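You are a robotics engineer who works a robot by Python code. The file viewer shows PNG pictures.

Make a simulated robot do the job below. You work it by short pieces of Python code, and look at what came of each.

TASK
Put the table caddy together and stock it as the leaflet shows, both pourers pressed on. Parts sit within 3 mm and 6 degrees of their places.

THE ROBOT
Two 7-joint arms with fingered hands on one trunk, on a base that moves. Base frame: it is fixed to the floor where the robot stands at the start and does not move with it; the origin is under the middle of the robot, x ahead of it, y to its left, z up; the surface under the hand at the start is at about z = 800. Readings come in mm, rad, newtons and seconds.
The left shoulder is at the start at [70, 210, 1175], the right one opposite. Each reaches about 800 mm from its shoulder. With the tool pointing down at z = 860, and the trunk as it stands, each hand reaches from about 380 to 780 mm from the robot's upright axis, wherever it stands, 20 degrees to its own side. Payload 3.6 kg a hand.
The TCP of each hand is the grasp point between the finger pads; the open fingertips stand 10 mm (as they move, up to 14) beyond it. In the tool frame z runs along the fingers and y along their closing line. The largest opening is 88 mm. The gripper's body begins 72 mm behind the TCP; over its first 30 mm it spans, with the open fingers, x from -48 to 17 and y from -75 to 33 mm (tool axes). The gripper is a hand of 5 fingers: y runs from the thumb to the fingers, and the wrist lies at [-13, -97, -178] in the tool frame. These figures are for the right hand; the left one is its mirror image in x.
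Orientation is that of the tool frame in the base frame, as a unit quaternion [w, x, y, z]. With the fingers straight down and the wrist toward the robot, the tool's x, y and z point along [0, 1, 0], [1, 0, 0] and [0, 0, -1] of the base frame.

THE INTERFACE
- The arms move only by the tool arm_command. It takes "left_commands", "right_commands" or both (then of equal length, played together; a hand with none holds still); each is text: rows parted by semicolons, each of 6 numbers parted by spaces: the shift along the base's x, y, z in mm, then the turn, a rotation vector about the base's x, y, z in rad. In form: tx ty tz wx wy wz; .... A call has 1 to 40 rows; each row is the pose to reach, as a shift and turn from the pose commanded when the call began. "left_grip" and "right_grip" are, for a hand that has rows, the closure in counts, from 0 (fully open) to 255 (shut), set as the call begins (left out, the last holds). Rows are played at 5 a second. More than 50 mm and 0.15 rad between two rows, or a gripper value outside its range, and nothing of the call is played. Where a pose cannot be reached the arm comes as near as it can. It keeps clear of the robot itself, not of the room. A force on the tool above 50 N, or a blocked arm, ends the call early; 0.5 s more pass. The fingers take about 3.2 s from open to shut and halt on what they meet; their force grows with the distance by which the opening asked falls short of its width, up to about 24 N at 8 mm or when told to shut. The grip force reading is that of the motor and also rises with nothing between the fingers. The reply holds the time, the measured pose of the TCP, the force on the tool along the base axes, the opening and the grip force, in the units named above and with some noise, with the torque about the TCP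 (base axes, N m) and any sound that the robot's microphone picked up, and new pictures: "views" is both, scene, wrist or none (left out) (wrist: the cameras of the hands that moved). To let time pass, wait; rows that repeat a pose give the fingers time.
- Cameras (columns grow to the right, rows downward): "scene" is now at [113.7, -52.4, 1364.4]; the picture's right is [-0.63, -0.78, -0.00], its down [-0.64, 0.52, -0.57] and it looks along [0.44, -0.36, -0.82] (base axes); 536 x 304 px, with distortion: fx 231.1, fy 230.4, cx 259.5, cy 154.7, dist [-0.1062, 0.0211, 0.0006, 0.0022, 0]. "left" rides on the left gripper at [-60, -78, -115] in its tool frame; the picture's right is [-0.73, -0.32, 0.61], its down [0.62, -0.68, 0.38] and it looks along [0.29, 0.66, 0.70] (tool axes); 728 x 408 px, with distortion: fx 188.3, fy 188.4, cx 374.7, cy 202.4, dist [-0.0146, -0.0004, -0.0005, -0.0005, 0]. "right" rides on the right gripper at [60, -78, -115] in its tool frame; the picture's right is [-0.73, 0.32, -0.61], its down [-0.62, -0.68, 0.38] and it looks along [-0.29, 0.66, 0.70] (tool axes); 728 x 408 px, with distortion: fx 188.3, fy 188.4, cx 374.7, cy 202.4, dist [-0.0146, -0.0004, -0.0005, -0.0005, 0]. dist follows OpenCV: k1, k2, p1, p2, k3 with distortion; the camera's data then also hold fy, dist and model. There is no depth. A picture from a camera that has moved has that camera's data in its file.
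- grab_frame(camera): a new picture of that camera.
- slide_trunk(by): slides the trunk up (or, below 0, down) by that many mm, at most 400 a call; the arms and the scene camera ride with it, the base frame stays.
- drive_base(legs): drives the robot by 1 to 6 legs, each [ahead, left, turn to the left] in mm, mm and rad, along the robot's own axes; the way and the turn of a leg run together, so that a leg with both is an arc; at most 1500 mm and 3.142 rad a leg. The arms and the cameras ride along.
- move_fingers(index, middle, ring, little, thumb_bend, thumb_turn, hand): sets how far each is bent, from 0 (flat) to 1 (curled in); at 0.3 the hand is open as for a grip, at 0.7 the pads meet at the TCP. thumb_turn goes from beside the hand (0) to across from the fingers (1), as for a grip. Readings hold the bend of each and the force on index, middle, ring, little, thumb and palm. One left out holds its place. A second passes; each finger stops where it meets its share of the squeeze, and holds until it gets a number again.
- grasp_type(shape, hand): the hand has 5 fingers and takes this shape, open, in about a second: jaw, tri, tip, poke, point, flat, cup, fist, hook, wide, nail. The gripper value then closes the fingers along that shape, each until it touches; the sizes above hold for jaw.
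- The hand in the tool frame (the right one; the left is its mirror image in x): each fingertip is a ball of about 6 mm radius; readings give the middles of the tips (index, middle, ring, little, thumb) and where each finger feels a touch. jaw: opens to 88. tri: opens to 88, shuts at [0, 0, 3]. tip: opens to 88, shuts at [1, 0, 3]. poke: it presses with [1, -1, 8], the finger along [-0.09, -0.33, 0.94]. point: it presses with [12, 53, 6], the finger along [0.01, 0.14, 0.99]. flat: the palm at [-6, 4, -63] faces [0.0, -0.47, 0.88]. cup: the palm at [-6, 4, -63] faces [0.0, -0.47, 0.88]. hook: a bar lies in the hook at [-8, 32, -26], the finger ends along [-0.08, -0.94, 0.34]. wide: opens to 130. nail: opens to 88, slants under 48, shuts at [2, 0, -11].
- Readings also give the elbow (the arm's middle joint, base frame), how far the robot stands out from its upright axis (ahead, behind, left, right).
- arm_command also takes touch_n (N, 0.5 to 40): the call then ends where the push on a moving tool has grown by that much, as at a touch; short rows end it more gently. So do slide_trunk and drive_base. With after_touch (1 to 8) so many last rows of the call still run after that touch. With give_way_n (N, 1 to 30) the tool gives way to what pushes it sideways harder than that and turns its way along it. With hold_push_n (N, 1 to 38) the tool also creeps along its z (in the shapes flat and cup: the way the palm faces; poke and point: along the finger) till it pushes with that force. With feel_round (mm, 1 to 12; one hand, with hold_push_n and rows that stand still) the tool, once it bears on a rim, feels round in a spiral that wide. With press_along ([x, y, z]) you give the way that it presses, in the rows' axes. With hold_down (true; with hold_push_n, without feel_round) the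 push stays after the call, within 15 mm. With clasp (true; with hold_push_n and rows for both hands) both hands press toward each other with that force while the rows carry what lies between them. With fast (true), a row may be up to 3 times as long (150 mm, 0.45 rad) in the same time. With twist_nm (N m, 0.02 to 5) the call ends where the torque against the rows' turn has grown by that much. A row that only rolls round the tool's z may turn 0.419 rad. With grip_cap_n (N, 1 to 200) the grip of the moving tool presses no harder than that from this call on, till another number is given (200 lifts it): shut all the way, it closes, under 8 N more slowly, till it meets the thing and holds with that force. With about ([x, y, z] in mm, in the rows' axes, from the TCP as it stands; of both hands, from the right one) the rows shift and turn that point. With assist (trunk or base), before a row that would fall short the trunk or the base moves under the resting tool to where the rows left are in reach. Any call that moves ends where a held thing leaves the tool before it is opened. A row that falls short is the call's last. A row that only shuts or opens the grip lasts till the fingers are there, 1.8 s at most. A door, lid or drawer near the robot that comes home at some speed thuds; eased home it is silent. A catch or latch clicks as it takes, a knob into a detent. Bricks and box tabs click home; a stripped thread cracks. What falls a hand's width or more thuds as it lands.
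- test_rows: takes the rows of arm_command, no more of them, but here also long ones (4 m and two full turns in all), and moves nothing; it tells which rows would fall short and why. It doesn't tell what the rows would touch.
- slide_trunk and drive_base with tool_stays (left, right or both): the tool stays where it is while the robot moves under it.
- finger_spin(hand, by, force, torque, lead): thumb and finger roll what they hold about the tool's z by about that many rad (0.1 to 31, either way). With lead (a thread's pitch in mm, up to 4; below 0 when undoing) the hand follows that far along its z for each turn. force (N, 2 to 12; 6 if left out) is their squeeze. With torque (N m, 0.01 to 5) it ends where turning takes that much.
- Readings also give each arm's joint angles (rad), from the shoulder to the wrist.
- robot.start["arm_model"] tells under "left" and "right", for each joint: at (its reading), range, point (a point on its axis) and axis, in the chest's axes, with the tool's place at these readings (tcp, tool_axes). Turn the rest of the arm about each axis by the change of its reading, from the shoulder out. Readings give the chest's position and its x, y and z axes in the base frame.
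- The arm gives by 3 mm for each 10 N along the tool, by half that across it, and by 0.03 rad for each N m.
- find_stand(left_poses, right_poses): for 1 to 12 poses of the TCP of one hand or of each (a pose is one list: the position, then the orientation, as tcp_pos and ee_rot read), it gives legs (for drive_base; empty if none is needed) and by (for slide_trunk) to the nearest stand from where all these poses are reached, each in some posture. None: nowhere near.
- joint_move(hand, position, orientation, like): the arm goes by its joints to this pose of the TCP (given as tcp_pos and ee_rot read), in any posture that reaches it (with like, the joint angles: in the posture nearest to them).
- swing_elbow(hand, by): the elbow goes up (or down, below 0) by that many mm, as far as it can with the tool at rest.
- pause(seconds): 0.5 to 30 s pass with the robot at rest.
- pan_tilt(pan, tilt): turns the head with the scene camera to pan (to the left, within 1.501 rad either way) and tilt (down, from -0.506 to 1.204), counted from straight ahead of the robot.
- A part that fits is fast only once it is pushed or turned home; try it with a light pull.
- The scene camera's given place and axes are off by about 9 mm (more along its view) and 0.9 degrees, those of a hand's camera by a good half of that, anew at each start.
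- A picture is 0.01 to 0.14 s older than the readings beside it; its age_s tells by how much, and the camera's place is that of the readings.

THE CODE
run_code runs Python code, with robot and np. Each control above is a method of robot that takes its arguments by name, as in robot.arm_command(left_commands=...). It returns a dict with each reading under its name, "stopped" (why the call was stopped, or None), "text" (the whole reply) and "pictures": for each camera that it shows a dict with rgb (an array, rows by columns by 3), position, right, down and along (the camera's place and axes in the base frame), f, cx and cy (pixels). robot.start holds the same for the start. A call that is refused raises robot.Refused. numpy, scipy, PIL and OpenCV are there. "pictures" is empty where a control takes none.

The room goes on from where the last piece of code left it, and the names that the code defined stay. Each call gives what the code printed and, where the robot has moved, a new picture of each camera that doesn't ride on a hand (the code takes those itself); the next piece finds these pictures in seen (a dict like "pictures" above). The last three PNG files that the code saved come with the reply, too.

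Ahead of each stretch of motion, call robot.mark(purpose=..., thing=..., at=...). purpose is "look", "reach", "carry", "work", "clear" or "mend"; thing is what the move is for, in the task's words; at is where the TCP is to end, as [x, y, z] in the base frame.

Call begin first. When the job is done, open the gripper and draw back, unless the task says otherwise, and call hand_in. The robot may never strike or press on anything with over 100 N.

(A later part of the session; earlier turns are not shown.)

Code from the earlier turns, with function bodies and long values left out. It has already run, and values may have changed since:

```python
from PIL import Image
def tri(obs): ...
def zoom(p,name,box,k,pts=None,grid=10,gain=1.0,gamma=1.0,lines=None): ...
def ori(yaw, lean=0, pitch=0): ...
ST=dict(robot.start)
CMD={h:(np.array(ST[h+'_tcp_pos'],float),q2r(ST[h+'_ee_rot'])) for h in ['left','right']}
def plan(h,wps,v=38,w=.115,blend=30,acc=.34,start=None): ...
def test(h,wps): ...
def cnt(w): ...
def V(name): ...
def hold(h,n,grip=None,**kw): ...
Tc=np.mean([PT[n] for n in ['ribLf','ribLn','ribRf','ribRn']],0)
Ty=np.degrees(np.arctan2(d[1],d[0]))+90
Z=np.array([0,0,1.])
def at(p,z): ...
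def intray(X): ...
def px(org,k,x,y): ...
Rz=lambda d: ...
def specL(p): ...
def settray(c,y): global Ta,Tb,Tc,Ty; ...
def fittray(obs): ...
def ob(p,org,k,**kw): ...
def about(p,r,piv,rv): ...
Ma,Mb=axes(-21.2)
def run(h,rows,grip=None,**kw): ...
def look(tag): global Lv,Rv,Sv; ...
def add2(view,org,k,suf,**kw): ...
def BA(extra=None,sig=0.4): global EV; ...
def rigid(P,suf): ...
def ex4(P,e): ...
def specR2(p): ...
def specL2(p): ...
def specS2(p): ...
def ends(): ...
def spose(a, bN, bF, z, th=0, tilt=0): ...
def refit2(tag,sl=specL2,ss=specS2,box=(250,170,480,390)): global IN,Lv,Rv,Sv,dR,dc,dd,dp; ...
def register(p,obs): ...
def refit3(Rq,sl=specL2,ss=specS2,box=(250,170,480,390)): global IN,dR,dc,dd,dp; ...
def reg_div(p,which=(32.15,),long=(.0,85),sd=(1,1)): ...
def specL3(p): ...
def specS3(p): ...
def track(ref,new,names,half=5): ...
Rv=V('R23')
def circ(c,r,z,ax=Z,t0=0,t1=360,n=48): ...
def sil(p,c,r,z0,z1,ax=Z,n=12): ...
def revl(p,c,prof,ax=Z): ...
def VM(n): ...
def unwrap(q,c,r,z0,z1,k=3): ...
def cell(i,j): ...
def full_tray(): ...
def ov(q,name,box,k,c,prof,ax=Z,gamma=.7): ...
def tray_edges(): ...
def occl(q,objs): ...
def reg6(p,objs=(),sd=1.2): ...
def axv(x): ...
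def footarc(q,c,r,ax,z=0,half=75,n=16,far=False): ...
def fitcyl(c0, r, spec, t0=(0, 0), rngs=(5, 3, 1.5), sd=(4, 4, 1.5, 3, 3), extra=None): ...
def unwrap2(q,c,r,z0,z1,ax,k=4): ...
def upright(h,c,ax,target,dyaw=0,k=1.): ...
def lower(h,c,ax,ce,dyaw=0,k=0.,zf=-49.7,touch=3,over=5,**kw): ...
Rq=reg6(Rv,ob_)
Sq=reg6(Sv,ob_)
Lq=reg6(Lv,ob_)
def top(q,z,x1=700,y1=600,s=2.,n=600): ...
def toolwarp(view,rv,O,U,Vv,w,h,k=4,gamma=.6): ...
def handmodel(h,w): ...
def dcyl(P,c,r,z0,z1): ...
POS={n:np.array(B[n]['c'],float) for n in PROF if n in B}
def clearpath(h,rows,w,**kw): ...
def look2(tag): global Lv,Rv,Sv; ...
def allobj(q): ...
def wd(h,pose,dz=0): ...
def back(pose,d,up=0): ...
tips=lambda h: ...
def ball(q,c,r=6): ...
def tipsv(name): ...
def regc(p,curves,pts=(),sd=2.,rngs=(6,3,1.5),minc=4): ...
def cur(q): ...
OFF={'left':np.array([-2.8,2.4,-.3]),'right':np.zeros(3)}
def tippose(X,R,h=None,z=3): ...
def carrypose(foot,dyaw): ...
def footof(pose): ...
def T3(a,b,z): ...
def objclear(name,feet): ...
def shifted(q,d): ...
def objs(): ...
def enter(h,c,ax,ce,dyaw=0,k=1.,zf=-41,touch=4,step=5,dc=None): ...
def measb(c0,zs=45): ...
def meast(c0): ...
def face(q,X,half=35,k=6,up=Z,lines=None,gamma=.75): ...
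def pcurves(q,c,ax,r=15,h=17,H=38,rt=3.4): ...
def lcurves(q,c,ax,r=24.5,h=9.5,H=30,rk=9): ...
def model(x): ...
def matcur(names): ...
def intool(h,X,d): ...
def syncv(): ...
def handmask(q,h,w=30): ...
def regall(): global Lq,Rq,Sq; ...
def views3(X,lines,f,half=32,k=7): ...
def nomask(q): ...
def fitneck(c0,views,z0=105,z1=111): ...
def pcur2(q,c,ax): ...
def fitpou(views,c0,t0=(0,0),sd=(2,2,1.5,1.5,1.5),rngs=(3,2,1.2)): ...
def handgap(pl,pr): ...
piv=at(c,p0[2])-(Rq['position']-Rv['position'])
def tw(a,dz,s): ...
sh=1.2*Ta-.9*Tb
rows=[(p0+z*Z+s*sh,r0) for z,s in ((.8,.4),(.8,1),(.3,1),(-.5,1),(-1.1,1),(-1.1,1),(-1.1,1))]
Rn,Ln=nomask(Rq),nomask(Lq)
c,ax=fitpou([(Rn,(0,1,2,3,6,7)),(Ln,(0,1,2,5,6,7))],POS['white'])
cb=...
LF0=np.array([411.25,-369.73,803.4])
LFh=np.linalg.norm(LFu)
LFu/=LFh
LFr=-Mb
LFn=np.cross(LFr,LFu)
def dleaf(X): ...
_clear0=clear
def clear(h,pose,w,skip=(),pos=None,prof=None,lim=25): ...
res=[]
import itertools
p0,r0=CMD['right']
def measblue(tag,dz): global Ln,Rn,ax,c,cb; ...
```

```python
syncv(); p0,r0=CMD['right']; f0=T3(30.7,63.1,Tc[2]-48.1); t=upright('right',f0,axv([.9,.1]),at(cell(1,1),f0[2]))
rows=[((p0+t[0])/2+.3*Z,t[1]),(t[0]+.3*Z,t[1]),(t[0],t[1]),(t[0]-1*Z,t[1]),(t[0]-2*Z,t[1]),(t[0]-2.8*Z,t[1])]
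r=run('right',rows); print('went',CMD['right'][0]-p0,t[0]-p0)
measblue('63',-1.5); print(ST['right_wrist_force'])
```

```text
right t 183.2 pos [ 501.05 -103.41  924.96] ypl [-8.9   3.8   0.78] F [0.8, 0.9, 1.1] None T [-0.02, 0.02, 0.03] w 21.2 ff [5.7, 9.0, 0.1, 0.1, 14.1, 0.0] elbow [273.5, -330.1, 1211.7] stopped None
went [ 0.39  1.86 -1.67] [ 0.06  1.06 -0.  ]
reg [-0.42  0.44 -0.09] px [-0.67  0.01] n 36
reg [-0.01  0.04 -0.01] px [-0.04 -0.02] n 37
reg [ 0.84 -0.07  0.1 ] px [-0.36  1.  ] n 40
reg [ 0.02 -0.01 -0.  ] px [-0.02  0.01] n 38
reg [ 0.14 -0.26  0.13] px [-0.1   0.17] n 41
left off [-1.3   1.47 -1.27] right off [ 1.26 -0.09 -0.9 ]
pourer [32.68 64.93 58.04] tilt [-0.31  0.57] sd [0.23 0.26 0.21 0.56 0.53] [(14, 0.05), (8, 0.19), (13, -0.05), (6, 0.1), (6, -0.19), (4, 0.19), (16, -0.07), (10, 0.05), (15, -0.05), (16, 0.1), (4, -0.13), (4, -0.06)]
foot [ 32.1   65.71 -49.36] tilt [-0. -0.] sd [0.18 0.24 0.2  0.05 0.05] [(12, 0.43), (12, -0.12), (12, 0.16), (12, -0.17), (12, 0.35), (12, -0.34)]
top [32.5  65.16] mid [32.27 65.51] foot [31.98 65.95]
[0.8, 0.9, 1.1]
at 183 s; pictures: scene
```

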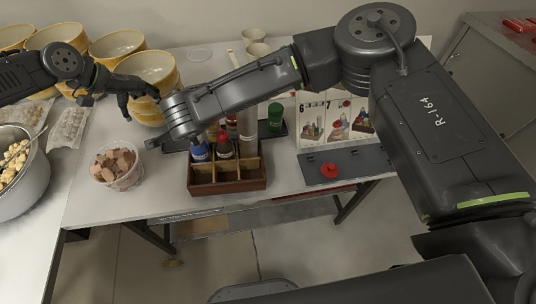

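```python
POS['blue']=T3(32.1,65.6,Tc[2]-49.7); POS['white']=POS['blue']+107.3*Z
OFF['right']=np.array([.8,.2,-1.1]); OFF['left']=np.array([-1.3,1.6,-1.4])
syncv(); p0,r0=CMD['right']
RG=ori(Ty+55,32,4); gG=tippose(POS['green']+79*Z,RG,'right'); pG=tippose(cell(-1,-1)+(79-49.7)*Z,Rz(-4.5)*RG,'right')
print(intray(gG[0]),clear('right',gG,58,skip=['green']),clear('right',pG,54,skip=['green']),wd('right',gG),wd('right',pG))
W=[(p0+46*Z,r0),(T3(-30,50,978),ori(Ty+22,9)),(T3(-62,-60,965),ori(Ty+40,18)),(T3(-30,-150,945),ori(Ty+52,27,2)),(T3(75,-155,935),RG),back(gG,34)]
rows=plan('right',W,v=42,w=.11,blend=30,acc=.3)
print(len(rows),clearpath('right',rows[:3],42),clearpath('right',rows[3:],60),min(wd('right',p) for p in rows))
car=plan('right',[(gG[0]+30*Z-6*Ta,RG),(T3(40,-150,945),RG),(T3(-28,-120,953),RG),(pG[0]+66*Z,pG[1]),pG],start=gG,blend=25)
print(clearpath('right',car,44,skip=['green']),min(wd('right',p) for p in car))
print(test('right',rows+[gG]+car))
```

```text
[ 142.38 -156.4    30.72] {'leaflet': (14.4, 'thumb')} {'tube': (13.3, 'middle'), 'tray': (21.9, 'index')} 431.52565836558136 302.75629235208254
15 {'blue': (12.2, 'index', 0), 'white': (6.1, 'index', 0)} {'tube': (5.5, 'index', 7), 'green': (17.8, 'index', 11)} 261.6362490987551
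{'leaflet': (20.4, 'thumb', 0), 'tube': (1.4, 'index', 4), 'tray': (21.6, 'index', 10)} 262.62532818449284
every row is in reach
right fingertips at the last pose, as now bent (base frame): [[401.0, -185.0, 883.0], [408.0, -195.0, 891.0], [378.0, -191.0, 946.0], [379.0, -196.0, 954.0], [375.0, -207.0, 886.0]]
at 183 s; pictures: scene
```

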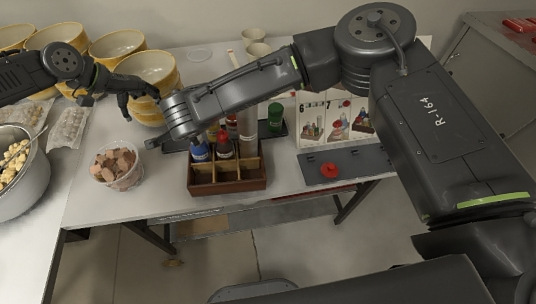

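```python
def fine(h,W,blend,start=None): return plan(h,W,v=10,w=.026,blend=blend,acc=1,start=start)
W=[(p0+46*Z,r0),(T3(-30,50,978),ori(Ty+22,9)),(T3(-64,-60,965),ori(Ty+40,18)),(T3(-25,-170,945),ori(Ty+52,27,2)),(T3(60,-180,938),RG),(T3(112,-155,930),RG),back(gG,22,14)]
rows=fine('right',W,30); print(clearpath('right',rows[3:8],42),clearpath('right',rows[8:],60),min(wd('right',p) for p in rows))
WC=[(gG[0]+30*Z-8*Ta,RG),(T3(80,-178,935),RG),(T3(0,-172,950),RG),(T3(-46,-115,955),pG[1]),(pG[0]+66*Z-4*Ta,pG[1])]
car=fine('right',WC,25,gG); print(clearpath('right',car,44,skip=['green']),min(wd('right',p) for p in car))
ft=[p+(POS['green']-gG[0]) for p,r in car]; print(objclear('green',ft),min(dleaf(np.array([f+z*Z for z in range(0,92,10)])).min()-24 for f in ft),[intray(f).round().tolist() for f in ft[::3]])
```

```text
{'white': (14.0, 'index', 2)} {'white': (19.7, 'middle', 0), 'tube': (16.9, 'middle', 20), 'green': (18.6, 'index', 43), 'leaflet': (24.2, 'thumb', 43)} 259.8593537041822
{'leaflet': (20.3, 'thumb', 0), 'tube': (16.9, 'middle', 28)} 248.552638880866
{'tube': (18.9, 29)} 12.622930536508505 [[142.0, -157.0, -42.0], [127.0, -160.0, -19.0], [101.0, -171.0, -10.0], [74.0, -177.0, -2.0], [45.0, -175.0, 3.0], [17.0, -173.0, 9.0], [-8.0, -160.0, 13.0], [-26.0, -137.0, 15.0], [-42.0, -112.0, 16.0], [-39.0, -83.0, 16.0]]
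at 183 s; pictures: none, as the robot has not moved
```

```python
robot.mark(purpose='clear',thing='white pourer',at=list(map(float,W[0][0])))
hold('right',1,grip=cnt(42),quiet=True)
robot.mark(purpose='reach',thing='picks jar',at=list(map(float,gG[0])))
run('right',plan('right',W,v=36,w=.11,blend=30,acc=.3),grip=cnt(60))
look2('64'); syncv(); regall(); Rn,Ln,Sn=nomask(Rq),nomask(Lq),nomask(Sq)
zoom(Rq,'r.png',(130,20,560,380),2.8,grid=50,gamma=.7,lines=allobj(Rq))
zoom(Lq,'l.png',(370,0,660,220),4,grid=50,gamma=.7,lines=allobj(Lq))
```

```text
right t 189.3 pos [ 508.07 -343.14  919.88] ypl [31.51 31.98  4.12] F [0.2, 0.5, 0.4] None T [0.0, -0.05, 0.0] w 60.7 ff [0.0, 0.1, 0.0, 0.2, 0.0, 0.1] elbow [157.9, -479.4, 1205.5] stopped None
reg [ 0.37  0.14 -0.16] px [ 0.3  -0.41] n 61
reg [-0.    0.04 -0.01] px [ 0.01 -0.03] n 61
reg [ 0.17 -0.07  0.17] px [-0.57 -0.29] n 8
reg [-0.01  0.    0.04] px [-0.05  0.05] n 8
reg [ 0.12 -0.28  0.13] px [-0.11  0.17] n 43
left off [-0.93  1.78 -1.57] right off [ 0.96  0.13 -0.89]
at 189 s; pictures: scene, r.png, l.png
```

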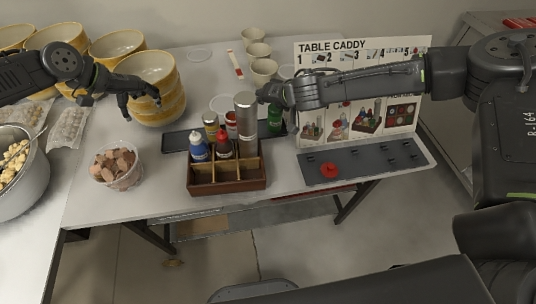

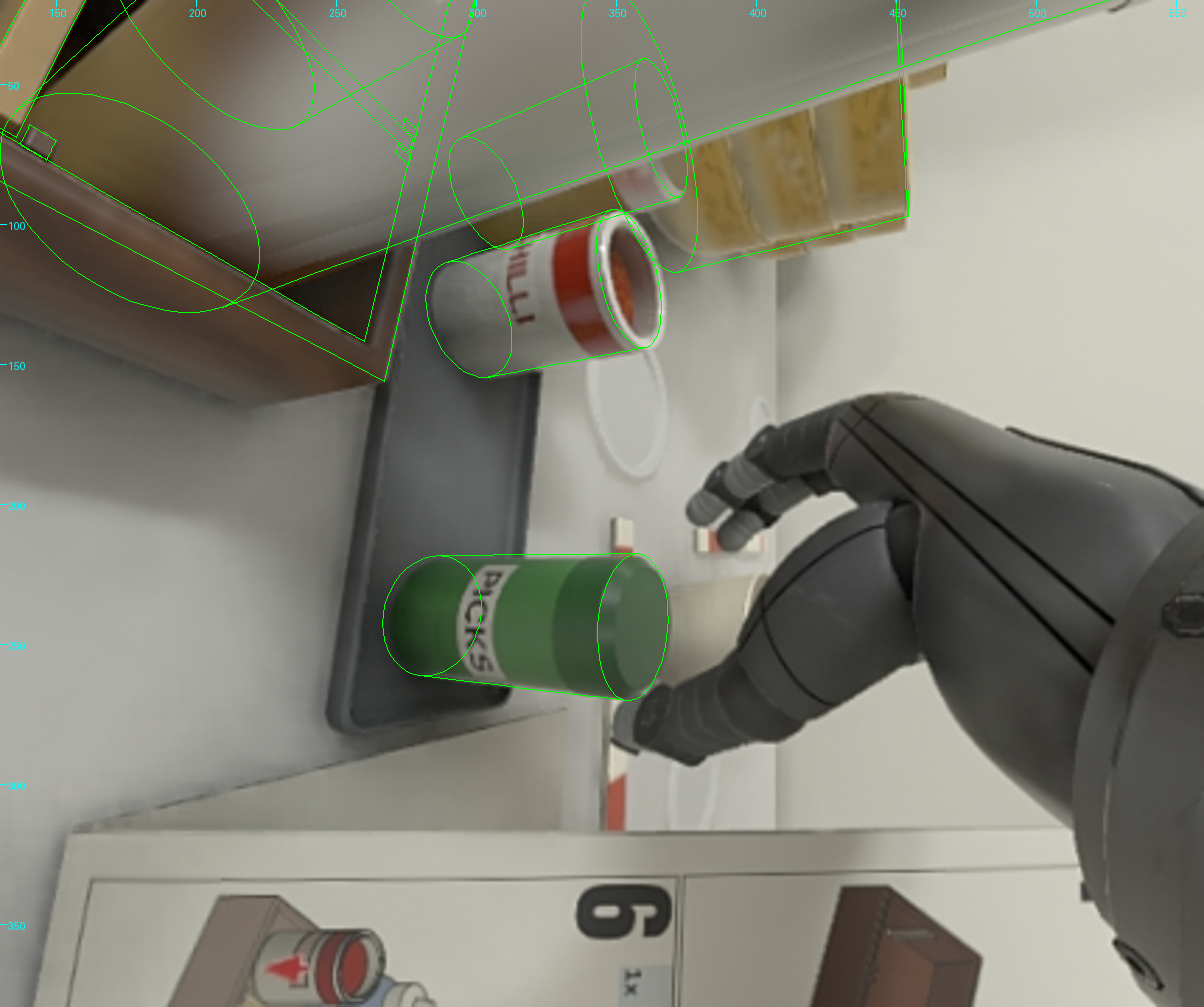

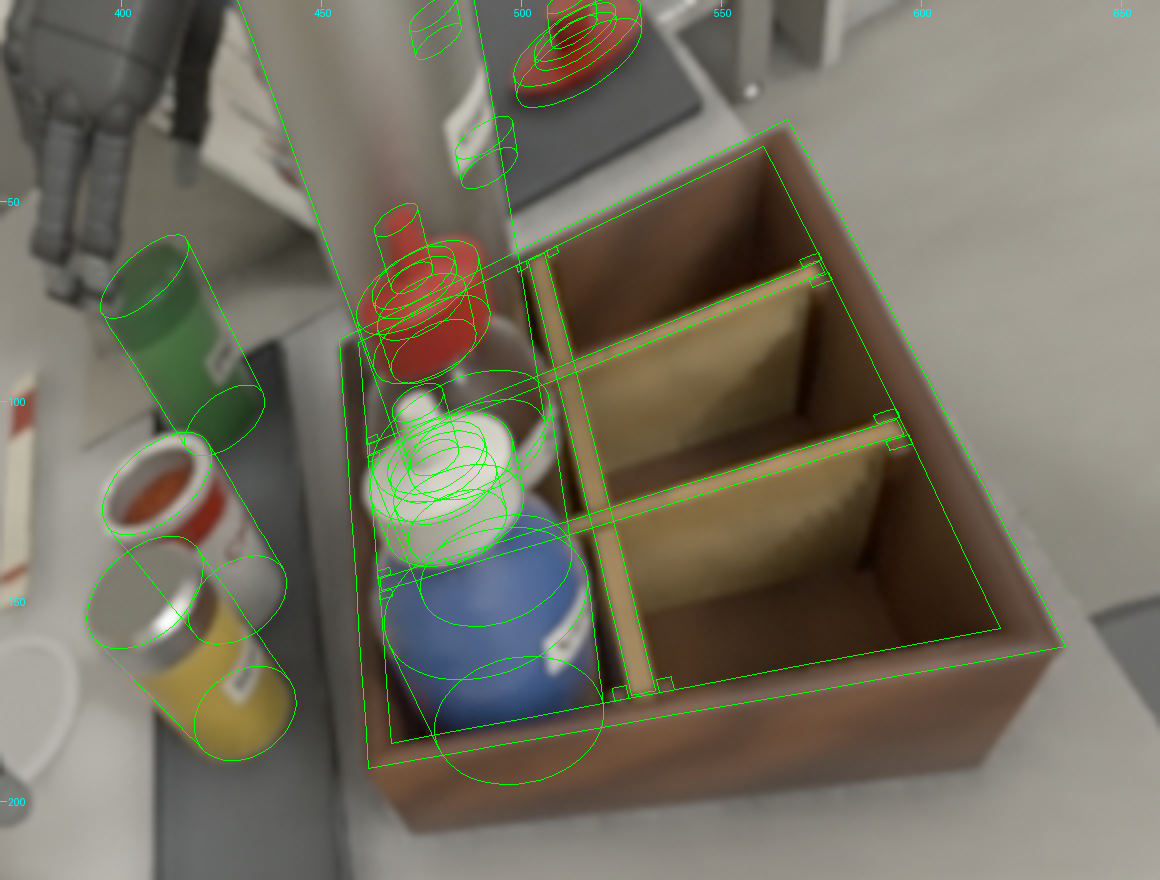

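```python
c,ax=fitcyl(POS['green'],23,[(Rn,'sil',5,70),(Rn,'near',.5,22.7,70),(Ln,'sil',5,70),(Sn,'sil',5,60)],rngs=(2,1.5),sd=(3,3,.5,.05,.05)); print(c-POS['green'])
POS['green']=c; d=Rq['position']-Rv['position']; OFF['right']=d
u0=unwrap2(Rn,c,23,25,60,Z)
g=tippose(c+80*Z,RG,'right')
run('right',plan('right',[back(g,8,6),g],v=16,acc=.4,blend=10))
look2('65'); syncv(); Rn=nomask(shifted(Rv,d))
c2,ax=fitcyl(c,23,[(Rn,'sil',5,60),(Rn,'near',.5,22.7,70),(Rn,'near',88,23,50)],rngs=(2,1.5),sd=(1.5,1.5,1,.05,.05))
e=intool('right',c2+80*Z,d); print('axis in tool',e)
assert abs(e[0])<2.5 and abs(e[1])<2.5 and abs(e[2]-3)<3
hold('right',1,grip=255,grip_cap_n=14)
look2('66'); syncv(); regall(); Rn,Ln,Sn=nomask(Rq),nomask(Lq),nomask(Sq); print(ST['right_fingertips'],ST['right_touch'])
c,ax=fitcyl(POS['green'],23,[(Rn,'sil',5,60),(Rn,'near',.5,22.7,70),(Ln,'sil',5,70),(Sn,'sil',5,60)],rngs=(2,1.5),sd=(3,3,.5,1,1)); print(c-POS['green'])
zoom(Rq,'r.png',(250,140,480,350),5,grid=50,gamma=.7,lines=allobj(Rq))
Image.fromarray(np.vstack([u0]+[unwrap2(q,c,23,25,60,ax) for q in (Rn,Ln)])).save('u.png')
```

```text
foot [ 145.93 -157.4   -51.88] tilt [-0.    0.01] sd [0.31 0.22 0.41 0.05 0.05] [(12, 0.05), (12, -0.01), (15, -0.0), (12, -0.23), (12, 0.19), (12, -0.18), (12, -0.18)]
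[ 1.06 -1.29  0.04]
right t 190.6 pos [ 515.78 -352.5   887.27] ypl [31.49 31.95  4.15] F [-0.1, -0.6, 0.8] None T [-0.01, 0.01, 0.0] w 60.7 ff [0.0, 0.1, 0.1, 0.0, 0.0, 0.0] elbow [161.6, -475.3, 1181.3] stopped None
foot [ 146.23 -157.81  -50.8 ] tilt [0.01 0.  ] sd [0.46 0.22 0.35 0.05 0.05] [(12, -0.12), (12, 0.03), (13, -0.11), (11, 0.15)]
axis in tool [-1.24 -0.53  2.23]
right t 192.4 pos [ 515.78 -352.56  887.52] ypl [31.46 31.97  4.16] F [-0.8, -0.2, 0.1] [-0.02, 0.05, 0.01] T [-0.02, 0.03, 0.02] w 38.4 ff [6.7, 6.7, 0.0, 0.0, 13.6, 0.0] elbow [159.7, -475.6, 1181.3] stopped None
reg [ 0.32  0.14 -0.15] px [ 0.26 -0.36] n 61
reg [ 0.01  0.05 -0.02] px [ 0.01 -0.05] n 61
reg [0. 0. 0.] px [0. 0.] n 0
reg [0. 0. 0.] px [-0.  0.] n 0
reg [ 0.12 -0.28  0.13] px [-0.11  0.17] n 42
left off [-0.97  1.78 -1.56] right off [ 0.96  0.13 -0.89]
[[6.4, 24.4, 2.9], [-7.4, 25.2, 3.3], [-20.5, -6.3, -50.3], [-30.2, -6.1, -56.9], [-0.1, -29.0, 2.3]] [[6.0, 19.8, 2.0], [-6.5, 21.1, 3.0], None, None, [0.0, -25.5, 2.7]]
foot [ 147.15 -158.99  -51.74] tilt [0.37 0.17] sd [0.46 0.3  0.4  0.73 0.42] [(12, -0.01), (12, -0.1), (15, 0.03), (12, -0.36), (12, 0.1), (12, -0.22), (12, -0.24)]
[ 0.48 -1.95  0.14]
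at 192 s; pictures: scene, r.png, u.png
```

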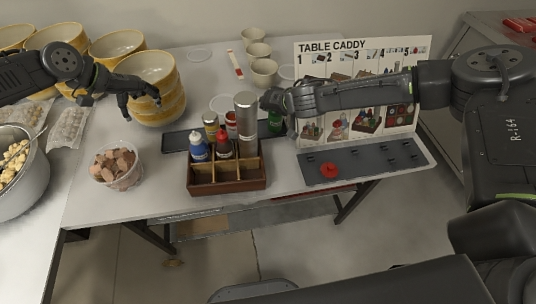

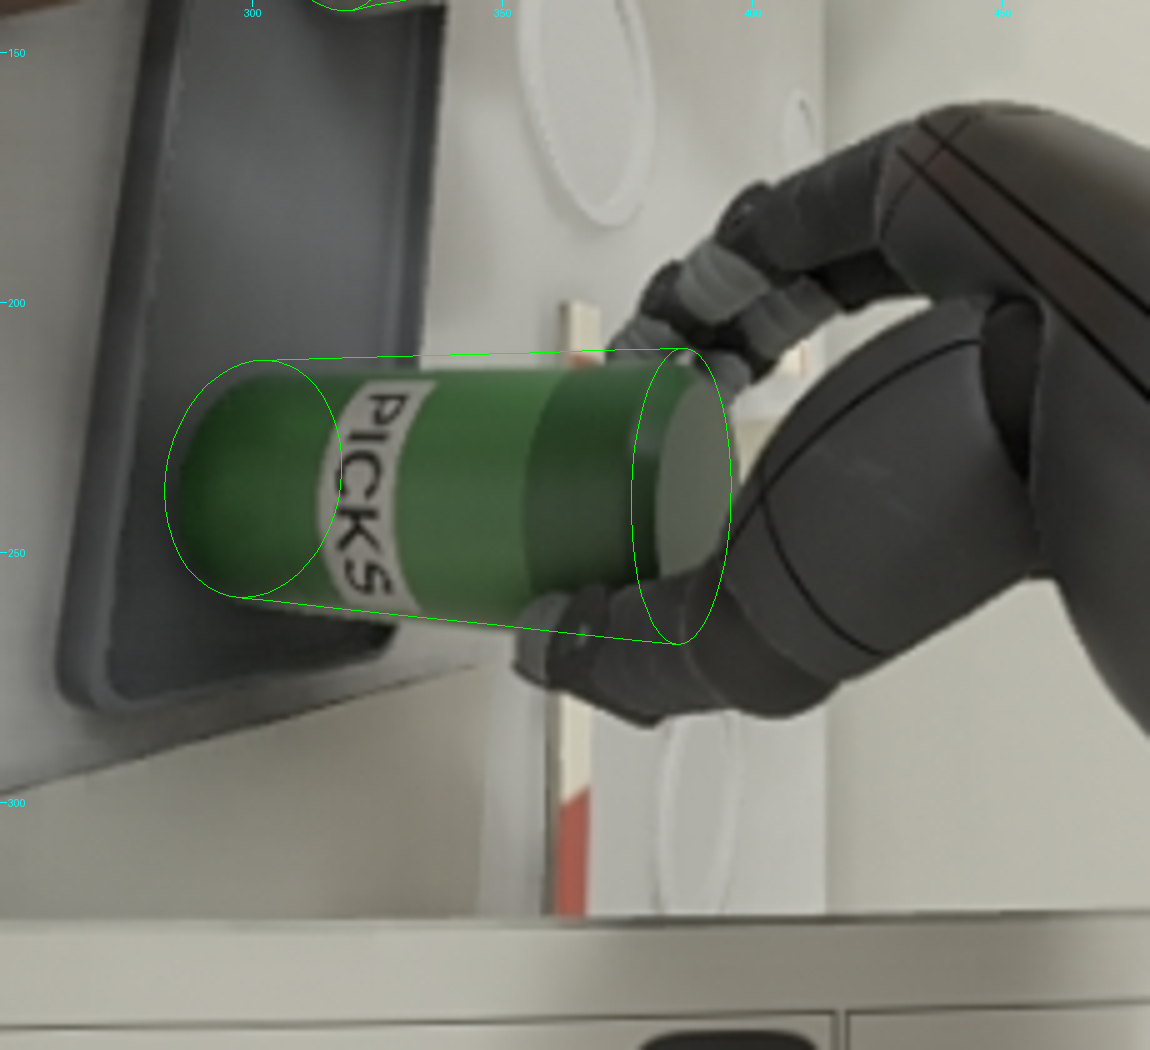

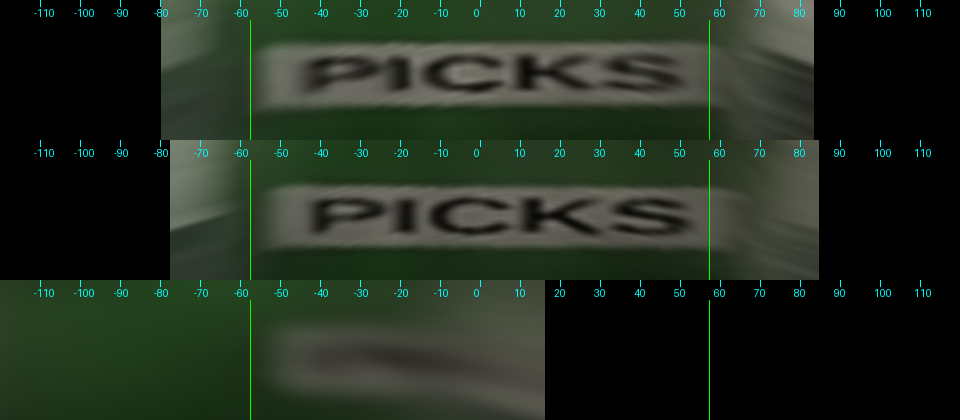

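```python
p0,r0=CMD['right']; ptrue=p0+d; c0=c.copy(); POS['green']=c.copy()
W=[carrypose(c0+32*Z-8*Ta,0),carrypose(T3(82,-176,852),0),carrypose(T3(2,-172,868),-1),carrypose(T3(-43,-115,873),-4),carrypose(T3(-35,-64.3,873),-5.5),carrypose(T3(-32.2,-64.3,866),-5.5)]
fr=fine('right',W,25); cp=clearpath('right',[(p+d,r) for p,r in fr],40,skip=['green']); oc=objclear('green',[footof(p) for p in fr]); print(cp,oc,min(wd('right',p) for p in fr))
assert min(v[0] for v in list(cp.values())+list(oc.values()))>10
robot.mark(purpose='carry',thing='picks jar',at=list(map(float,carrypose(T3(-32.2,-64.3,806.2),-5.5)[0])))
run('right',plan('right',W,v=30,w=.11,blend=25,acc=.22))
look2('67'); syncv(); POS['green']=footof(CMD['right']); regall(); Rn,Ln,Sn=nomask(Rq),nomask(Lq),nomask(Sq)
c,ax=fitcyl(POS['green'],23,[(Rn,'sil',5,60),(Rn,'near',.5,22.7,70),(Ln,'sil',5,70),(Ln,'near',.5,22.7,70),(Rn,'near',74,23.1,50)],rngs=(3,2,1.5),sd=(3,3,1.5,1.5,1.5))
JP=[(23,0,74),(23,74,91)]
views3(c+30*Z,lambda q:revl(q,c,JP,ax)+list(full_tray()),'a.png',half=66,k=3.5)
Image.fromarray(np.vstack([unwrap2(q,c,23,25,60,ax) for q in (Rn,Ln,Sn)])).save('u.png')
```

```text
{'leaflet': (20.2, 'thumb', 0), 'tube': (15.7, 'middle', 29)} {'tube': (15.0, 29)} 247.3870834287114
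right t 195.9 pos [ 388.93 -194.41  948.9 ] ypl [26.26 32.17  3.92] F [-1.3, 0.0, 0.1] None T [0.02, -0.04, -0.01] w 38.1 ff [6.5, 7.1, 0.0, 0.1, 13.6, 0.0] elbow [207.8, -432.4, 1223.1] stopped None
reg [ 0.3   0.14 -0.16] px [ 0.26 -0.37] n 62
reg [-0.01  0.06 -0.02] px [ 0.   -0.06] n 62
reg [0.21 0.17 0.34] px [-0.33  0.21] n 21
reg [-0.01 -0.01  0.04] px [-0.03 -0.  ] n 19
reg [ 0.09 -0.26  0.09] px [-0.11  0.13] n 31
left off [-1.    1.79 -1.58] right off [ 1.16  0.29 -0.51]
foot [-31.93 -66.8    9.63] tilt [-0.64  1.12] sd [0.28 0.26 0.28 0.35 0.35] [(12, 0.1), (12, -0.33), (16, 0.32), (12, -0.24), (8, -0.15), (16, -0.19), (16, -0.01)]
at 196 s; pictures: scene, a.png, u.png
```

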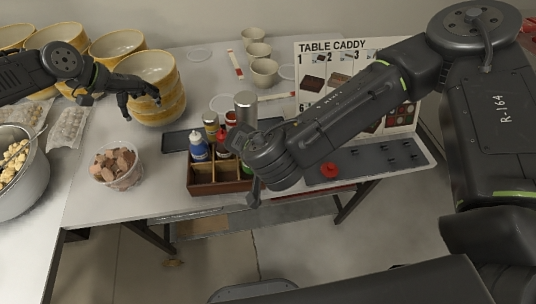

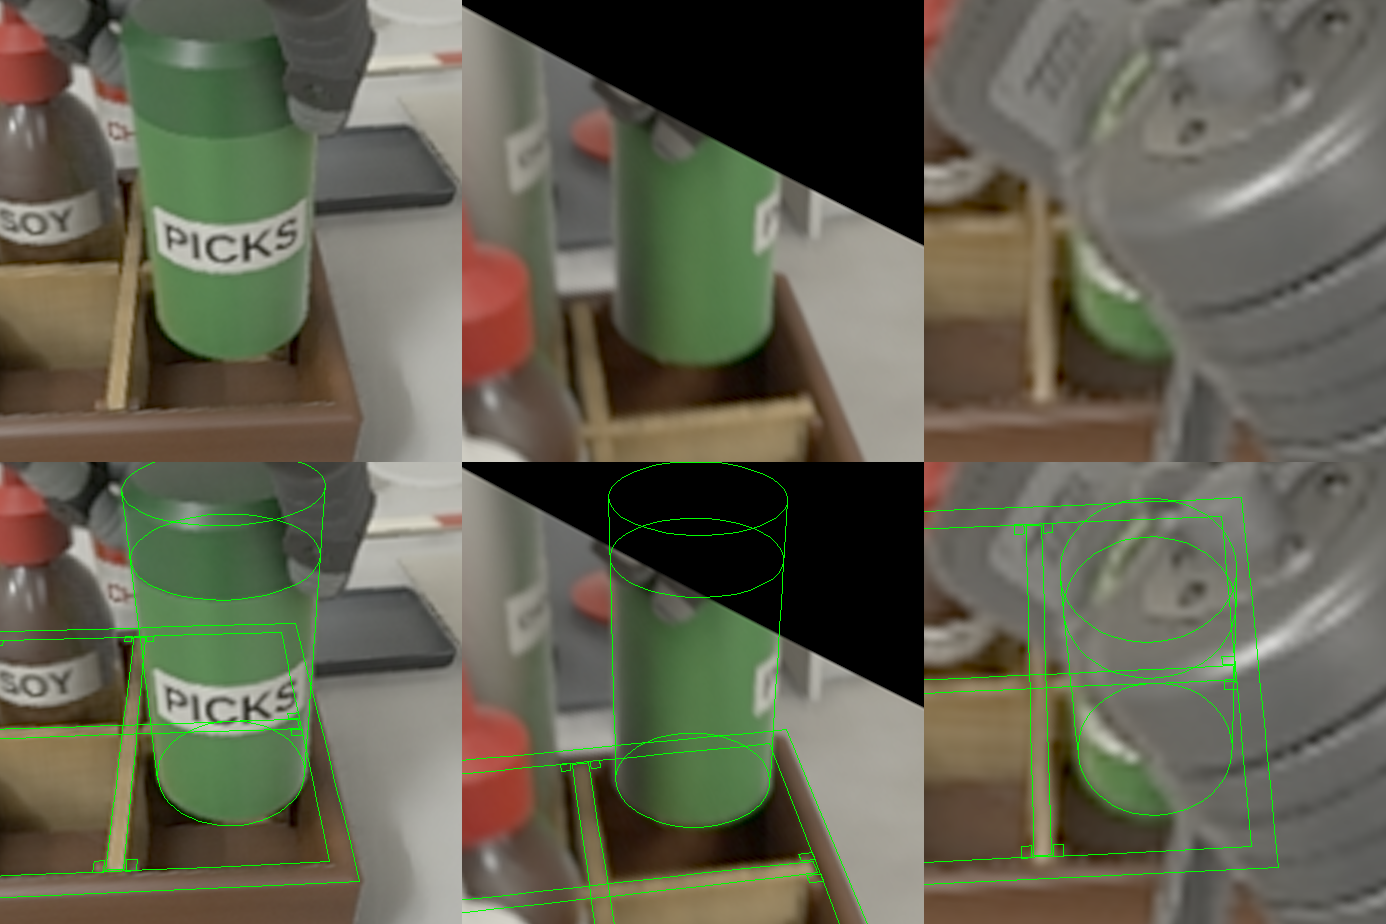

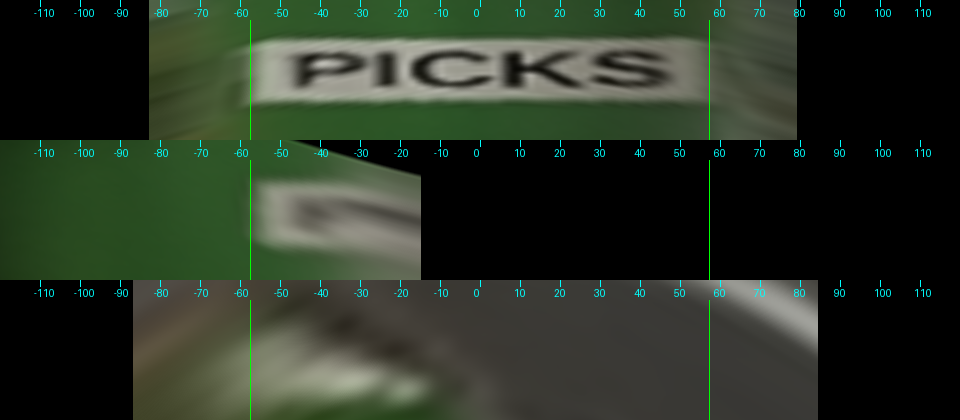

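```python
POS['green']=enter('right',c,ax,cell(-1,-1),0,.8)
look2('68'); syncv(); regall(); Rn,Ln,Sn=nomask(Rq),nomask(Lq),nomask(Sq)
def measg(c0): return fitcyl(c0,23,[(Rn,'sil',45,70),(Ln,'sil',45,86),(Rn,'near',74,23.1,50),(Rn,'near',50.6,23.2,45)],rngs=(2.5,1.5),sd=(3,3,.6,.4,.4))
c,ax=measg(POS['green'])
views3(c+60*Z,lambda q:revl(q,c,JP,ax)+list(full_tray()),'a.png',half=66,k=3.5)
```

```text
right t 198.7 pos [ 391.19 -193.67  900.35] ypl [25.61 31.38  4.44] F [0.1, 0.5, -0.7] None T [-0.04, 0.01, 0.01] w 37.6 ff [7.0, 6.5, 0.1, 0.1, 13.4, 0.0] elbow [217.1, -427.5, 1186.8] stopped None
went [  2.26   0.74 -48.55] of [  0.92   0.91 -50.54]
reg [ 0.28  0.11 -0.22] px [ 0.24 -0.39] n 45
reg [-0.02  0.02 -0.01] px [ 0.01 -0.03] n 45
reg [-0.75 -0.44 -1.14] px [ 1.21 -0.61] n 10
reg [-0.09 -0.06 -0.11] px [ 0.14 -0.09] n 11
reg [ 0.12 -0.27  0.12] px [-0.1   0.16] n 29
left off [-1.04  1.73 -1.63] right off [ 0.12 -0.37 -2.14]
foot [-32.51 -64.02 -41.07] tilt [-0.09 -0.06] sd [0.44 0.39 0.22 0.34 0.33] [(12, 0.15), (10, -0.05), (10, 0.64), (12, -0.18), (16, -0.1), (16, 0.07)]
at 199 s; pictures: scene, a.png
```

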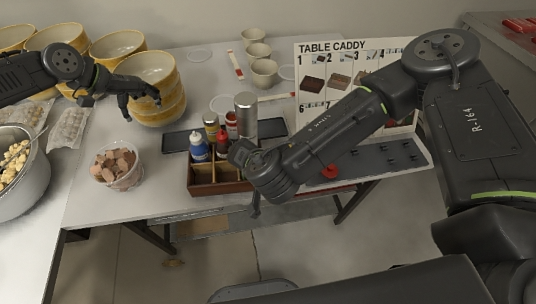

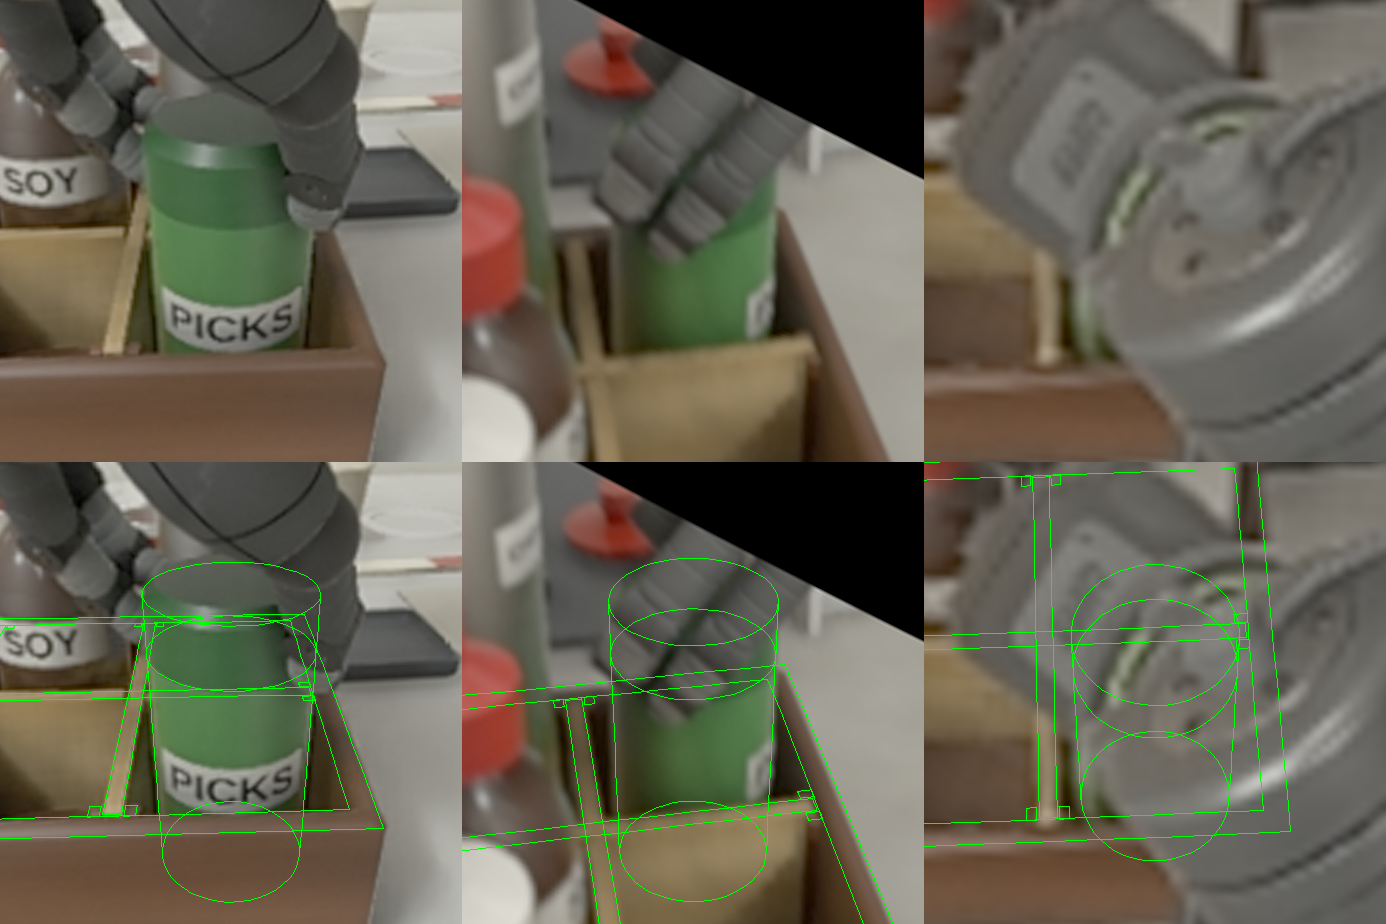

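```python
lower('right',c,Z,cell(-1,-1),touch=3,over=4)
POS['green']=cell(-1,-1)-49.7*Z
look2('69'); syncv(); regall(); Rn,Ln,Sn=nomask(Rq),nomask(Lq),nomask(Sq)
c,ax=fitcyl(POS['green'],23,[(Rn,'sil',52,70),(Ln,'sil',52,86),(Rn,'near',74,23.1,50),(Rn,'near',50.6,23.2,45)],rngs=(2.5,1.5),sd=(3,3,.6,.4,.4)); print(ST['right_wrist_force'])
def search(name,ce,zt,wo,wr,hands,dy,extra={},top=2):
    res=[]
    for h,rys in hands:
      for ry in rys:
        for lean in range(-30,31,10):
          for pitch in (-10,0,10):
            R_=ori(Ty+ry,lean,pitch)
            a=clear(h,tippose(POS[name]+zt*Z,Rz(dy)*R_),wo,skip=[name],pos=extra); b=clear(h,tippose(ce+(zt-49.7)*Z,R_),wr,skip=[name],pos=extra)
            res.append((h,ry,lean,pitch,min([25]+[v[0] for v in list(a.values())+list(b.values())]),a,b))
    for k,g_ in itertools.groupby(res,key=lambda r:r[:2]):
        for r in sorted(g_,key=lambda r:-(min(r[4],12)-.06*abs(r[2])-.15*abs(r[3])))[:top]: print(r)
search('yellow',cell(-1,0),82,55,50,[('left',(-65,-55,-50,-45,-40,-35)),('right',(35,45,55))],4.5)
print()
search('chilli',cell(-1,1),70,60,55,[('left',(-65,-55,-50,-45,-40,-35)),('right',(35,45,55))],5,extra={'yellow':cell(-1,0)-49.7*Z})
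```

```text
eg [-0.02  0.01 -0.01] px [ 0.02 -0.02] n 44
reg [-0.11 -0.67 -0.01] px [-0.06 -0.64] n 9
reg [-0.02 -0.1   0.03] px [-0.05 -0.11] n 10
reg [ 0.13 -0.24  0.12] px [-0.09  0.16] n 27
left off [-0.98  1.75 -1.67] right off [ 0.83 -0.64 -0.87]
foot [-32.57 -63.37 -49.28] tilt [ 0.07 -0.03] sd [0.45 0.42 0.22 0.35 0.34] [(12, 0.12), (10, -0.15), (10, 0.52), (12, -0.16), (16, 0.16), (16, -0.03)]
[0.1, 0.6, -0.2]
('left', -65, 0, 10, 2.6, {'chilli': (3.9, 'index'), 'white': (23.6, 'cam')}, {'brown': (13.4, 'little'), 'tube': (20.3, 'middle'), 'green': (2.6, 'index'), 'red': (6.2, 'little'), 'tray': (21.4, 'thumb')})
('left', -65, 0, 0, -0.7, {'chilli': (1.0, 'index')}, {'brown': (8.4, 'little'), 'tube': (14.6, 'middle'), 'green': (-0.7, 'index'), 'red': (1.2, 'little')})
('left', -55, 0, 10, 5.7, {'chilli': (6.6, 'index'), 'white': (19.1, 'cam')}, {'brown': (16.2, 'little'), 'tube': (19.9, 'middle'), 'green': (5.7, 'index'), 'red': (9.3, 'little'), 'tray': (21.4, 'thumb')})
('left', -55, 0, 0, 1.9, {'chilli': (4.5, 'index')}, {'brown': (9.1, 'little'), 'tube': (13.6, 'middle'), 'green': (3.1, 'index'), 'red': (1.9, 'little')})
('left', -50, 0, 10, 7.7, {'chilli': (8.6, 'index'), 'white': (19.2, 'cam')}, {'brown': (14.2, 'middle'), 'tube': (20.4, 'middle'), 'green': (7.7, 'index'), 'red': (11.5, 'little'), 'tray': (21.4, 'thumb')})
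('left', -50, 10, 10, 7.4, {'chilli': (10.0, 'index')}, {'brown': (12.7, 'middle'), 'tube': (20.9, 'middle'), 'green': (9.6, 'index'), 'red': (7.4, 'little'), 'white': (22.8, 'little'), 'tray': (21.5, 'thumb')})
('left', -45, 0, 10, 10.0, {'chilli': (10.8, 'index'), 'white': (20.9, 'cam')}, {'brown': (11.9, 'middle'), 'tube': (21.3, 'index'), 'green': (10.0, 'index'), 'red': (14.1, 'little'), 'tray': (21.4, 'thumb')})
('left', -45, 10, 10, 8.0, {'chilli': (12.3, 'index')}, {'brown': (10.4, 'middle'), 'tube': (20.7, 'index'), 'green': (11.8, 'index'), 'red': (8.0, 'middle'), 'white': (22.9, 'little'), 'tray': (21.5, 'thumb')})
('left', -40, -10, 0, 9.0, {'chilli': (11.1, 'index'), 'red': (24.3, 'cam')}, {'brown': (9.1, 'middle'), 'tube': (14.3, 'index'), 'green': (9.0, 'index'), 'red': (12.8, 'little'), 'tray': (24.5, 'index')})
('left', -40, 0, 10, 9.8, {'chilli': (13.2, 'index'), 'white': (24.3, 'cam')}, {'brown': (9.8, 'middle'), 'tube': (20.3, 'index'), 'green': (12.5, 'index'), 'red': (11.8, 'middle'), 'tray': (21.4, 'thumb')})
('left', -35, -10, 10, 9.0, {'chilli': (14.6, 'index'), 'red': (16.6, 'cam'), 'white': (21.3, 'wrist')}, {'brown': (9.0, 'middle'), 'tube': (19.2, 'index'), 'green': (12.7, 'index'), 'red': (14.7, 'middle'), 'tray': (21.5, 'thumb')})
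('left', -35, -20, 0, 7.9, {'tube': (13.4, 'cam'), 'chilli': (12.6, 'index'), 'red': (9.6, 'cam')}, {'brown': (7.9, 'middle'), 'tube': (13.0, 'index'), 'green': (8.8, 'index'), 'red': (15.8, 'middle'), 'tray': (23.2, 'index')})
('right', 35, 30, 10, 10.9, {'blue': (18.1, 'cam'), 'tube': (10.9, 'wrist'), 'chilli': (19.0, 'thumb'), 'red': (10.9, 'wrist'), 'white': (11.5, 'cam')}, {'brown': (11.9, 'middle'), 'green': (20.8, 'thumb'), 'red': (21.4, 'middle'), 'tray': (22.0, 'thumb')})
('right', 35, 20, 0, 8.1, {'tube': (8.7, 'wrist'), 'chilli': (21.8, 'thumb'), 'white': (11.8, 'cam')}, {'blue': (23.9, 'index'), 'brown': (8.1, 'middle'), 'green': (23.3, 'thumb'), 'red': (16.2, 'middle'), 'white': (24.3, 'index'), 'tray': (23.2, 'index')})
('right', 45, 30, 0, 9.2, {'blue': (24.3, 'cam'), 'tube': (9.2, 'wrist'), 'chilli': (16.2, 'thumb'), 'white': (15.4, 'cam')}, {'brown': (12.9, 'middle'), 'green': (18.2, 'thumb'), 'tray': (22.0, 'index')})
('right', 45, 20, -10, 9.6, {'tube': (24.8, 'wrist'), 'chilli': (19.2, 'thumb'), 'white': (18.8, 'cam')}, {'blue': (20.9, 'middle'), 'brown': (9.6, 'middle'), 'green': (20.0, 'thumb'), 'red': (11.9, 'little'), 'white': (20.7, 'middle'), 'tray': (18.2, 'index')})
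('right', 55, 20, -10, 13.9, {'tube': (13.9, 'wrist'), 'chilli': (14.0, 'thumb')}, {'blue': (22.4, 'middle'), 'brown': (14.0, 'middle'), 'green': (15.0, 'thumb'), 'red': (14.3, 'little'), 'white': (22.4, 'middle'), 'tray': (18.2, 'index')})
('right', 55, 30, -10, 14.3, {'tube': (20.1, 'wrist'), 'chilli': (14.7, 'thumb'), 'white': (15.5, 'cam')}, {'blue': (23.1, 'middle'), 'brown': (14.3, 'middle'), 'green': (15.9, 'thumb'), 'red': (23.9, 'little'), 'white': (24.2, 'middle'), 'tray': (17.4, 'index')})

('left', -65, 0, 10, -2.0, {'red': (14.2, 'cam'), 'white': (23.8, 'cam')}, {'blue': (7.0, 'little'), 'brown': (24.9, 'middle'), 'yellow': (-2.0, 'index'), 'white': (2.6, 'little'), 'tray': (9.0, 'thumb')})
('left', -65, 0, 0, -5.4, {'red': (23.6, 'cam')}, {'blue': (2.7, 'little'), 'brown': (20.4, 'middle'), 'yellow': (-5.4, 'index'), 'red': (23.9, 'middle'), 'white': (-1.7, 'little'), 'tray': (13.8, 'index')})
('left', -55, 0, 10, 2.3, {'red': (7.1, 'cam')}, {'blue': (10.4, 'little'), 'brown': (24.3, 'middle'), 'yellow': (2.3, 'index'), 'white': (6.1, 'little'), 'tray': (9.0, 'thumb')})
('left', -55, 10, 10, 2.6, {'red': (19.6, 'cam')}, {'blue': (6.6, 'little'), 'brown': (23.6, 'middle'), 'yellow': (5.7, 'index'), 'white': (2.6, 'little'), 'tray': (9.0, 'thumb')})
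('left', -50, 10, 10, 6.4, {'red': (16.6, 'cam')}, {'blue': (10.2, 'middle'), 'brown': (24.6, 'middle'), 'yellow': (8.5, 'index'), 'white': (6.4, 'little'), 'tray': (9.0, 'thumb')})
('left', -50, 0, 10, 5.0, {'tube': (17.3, 'cam'), 'red': (6.9, 'cam')}, {'blue': (12.1, 'middle'), 'brown': (24.7, 'middle'), 'yellow': (5.0, 'index'), 'white': (8.6, 'little'), 'tray': (9.0, 'thumb')})
('left', -45, 0, 10, 7.8, {'tube': (7.8, 'cam'), 'red': (8.6, 'cam')}, {'blue': (9.5, 'middle'), 'yellow': (7.9, 'index'), 'white': (11.4, 'little'), 'tray': (9.0, 'thumb')})
('left', -45, 10, 10, 7.3, {'tube': (21.6, 'cam'), 'red': (15.7, 'cam')}, {'blue': (7.3, 'middle'), 'yellow': (11.0, 'index'), 'white': (8.6, 'middle'), 'tray': (9.0, 'thumb')})
('left', -40, 10, 10, 4.6, {'tube': (12.6, 'cam'), 'red': (15.7, 'cam')}, {'blue': (4.6, 'middle'), 'brown': (25.0, 'index'), 'yellow': (13.7, 'index'), 'white': (5.9, 'middle'), 'tray': (9.0, 'thumb')})
('left', -40, 10, 0, 1.2, {'tube': (7.1, 'cam')}, {'blue': (2.9, 'middle'), 'brown': (20.3, 'index'), 'yellow': (12.6, 'index'), 'red': (23.2, 'index'), 'white': (1.2, 'ring'), 'tray': (12.5, 'middle')})
('left', -35, 10, 10, 2.3, {'tube': (3.5, 'cam'), 'red': (17.2, 'cam'), 'white': (22.7, 'wrist')}, {'blue': (2.3, 'middle'), 'yellow': (16.5, 'index'), 'white': (3.6, 'middle'), 'tray': (9.0, 'thumb')})
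('left', -35, 10, 0, -0.2, {'tube': (-0.2, 'cam')}, {'blue': (-0.2, 'middle'), 'brown': (20.5, 'index'), 'yellow': (15.4, 'index'), 'red': (23.7, 'index'), 'white': (2.0, 'middle'), 'tray': (12.5, 'middle')})
('right', 35, 0, -10, -1.7, {'tube': (0.9, 'cam')}, {'blue': (-0.8, 'middle'), 'yellow': (20.6, 'thumb'), 'white': (-1.7, 'ring'), 'tray': (8.0, 'index')})
('right', 35, -30, 10, -6.0, {'tube': (-5.2, 'cam')}, {'blue': (-6.0, 'middle'), 'brown': (-0.5, 'palm'), 'yellow': (-0.8, 'little'), 'red': (-4.6, 'palm'), 'white': (-2.8, 'middle'), 'tray': (9.6, 'thumb')})
('right', 45, -20, 0, -3.6, {'tube': (-1.7, 'cam')}, {'blue': (-0.0, 'middle'), 'brown': (12.0, 'palm'), 'tube': (7.2, 'wrist'), 'yellow': (4.4, 'thumb'), 'red': (5.2, 'palm'), 'white': (-3.6, 'ring'), 'tray': (11.2, 'middle')})
('right', 45, -30, 10, -7.6, {'tube': (11.7, 'cam'), 'leaflet': (3.6, 'wrist')}, {'blue': (-4.0, 'middle'), 'brown': (-2.6, 'palm'), 'tube': (13.4, 'wrist'), 'yellow': (-1.4, 'thumb'), 'red': (-7.6, 'palm'), 'white': (-3.9, 'middle'), 'tray': (9.6, 'thumb')})
('right', 55, -20, 10, -3.0, {'tube': (8.5, 'cam'), 'leaflet': (12.2, 'wrist')}, {'blue': (5.1, 'little'), 'brown': (10.9, 'palm'), 'tube': (8.0, 'wrist'), 'yellow': (-3.0, 'thumb'), 'red': (4.0, 'palm'), 'white': (0.8, 'ring'), 'tray': (9.3, 'thumb')})
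('right', 55, -10, 0, -11.1, {'tube': (-11.1, 'cam')}, {'blue': (-1.0, 'little'), 'tube': (14.9, 'wrist'), 'yellow': (2.4, 'thumb'), 'red': (21.8, 'palm'), 'white': (-5.9, 'little'), 'tray': (12.5, 'middle')})
at 200 s; pictures: scene
```

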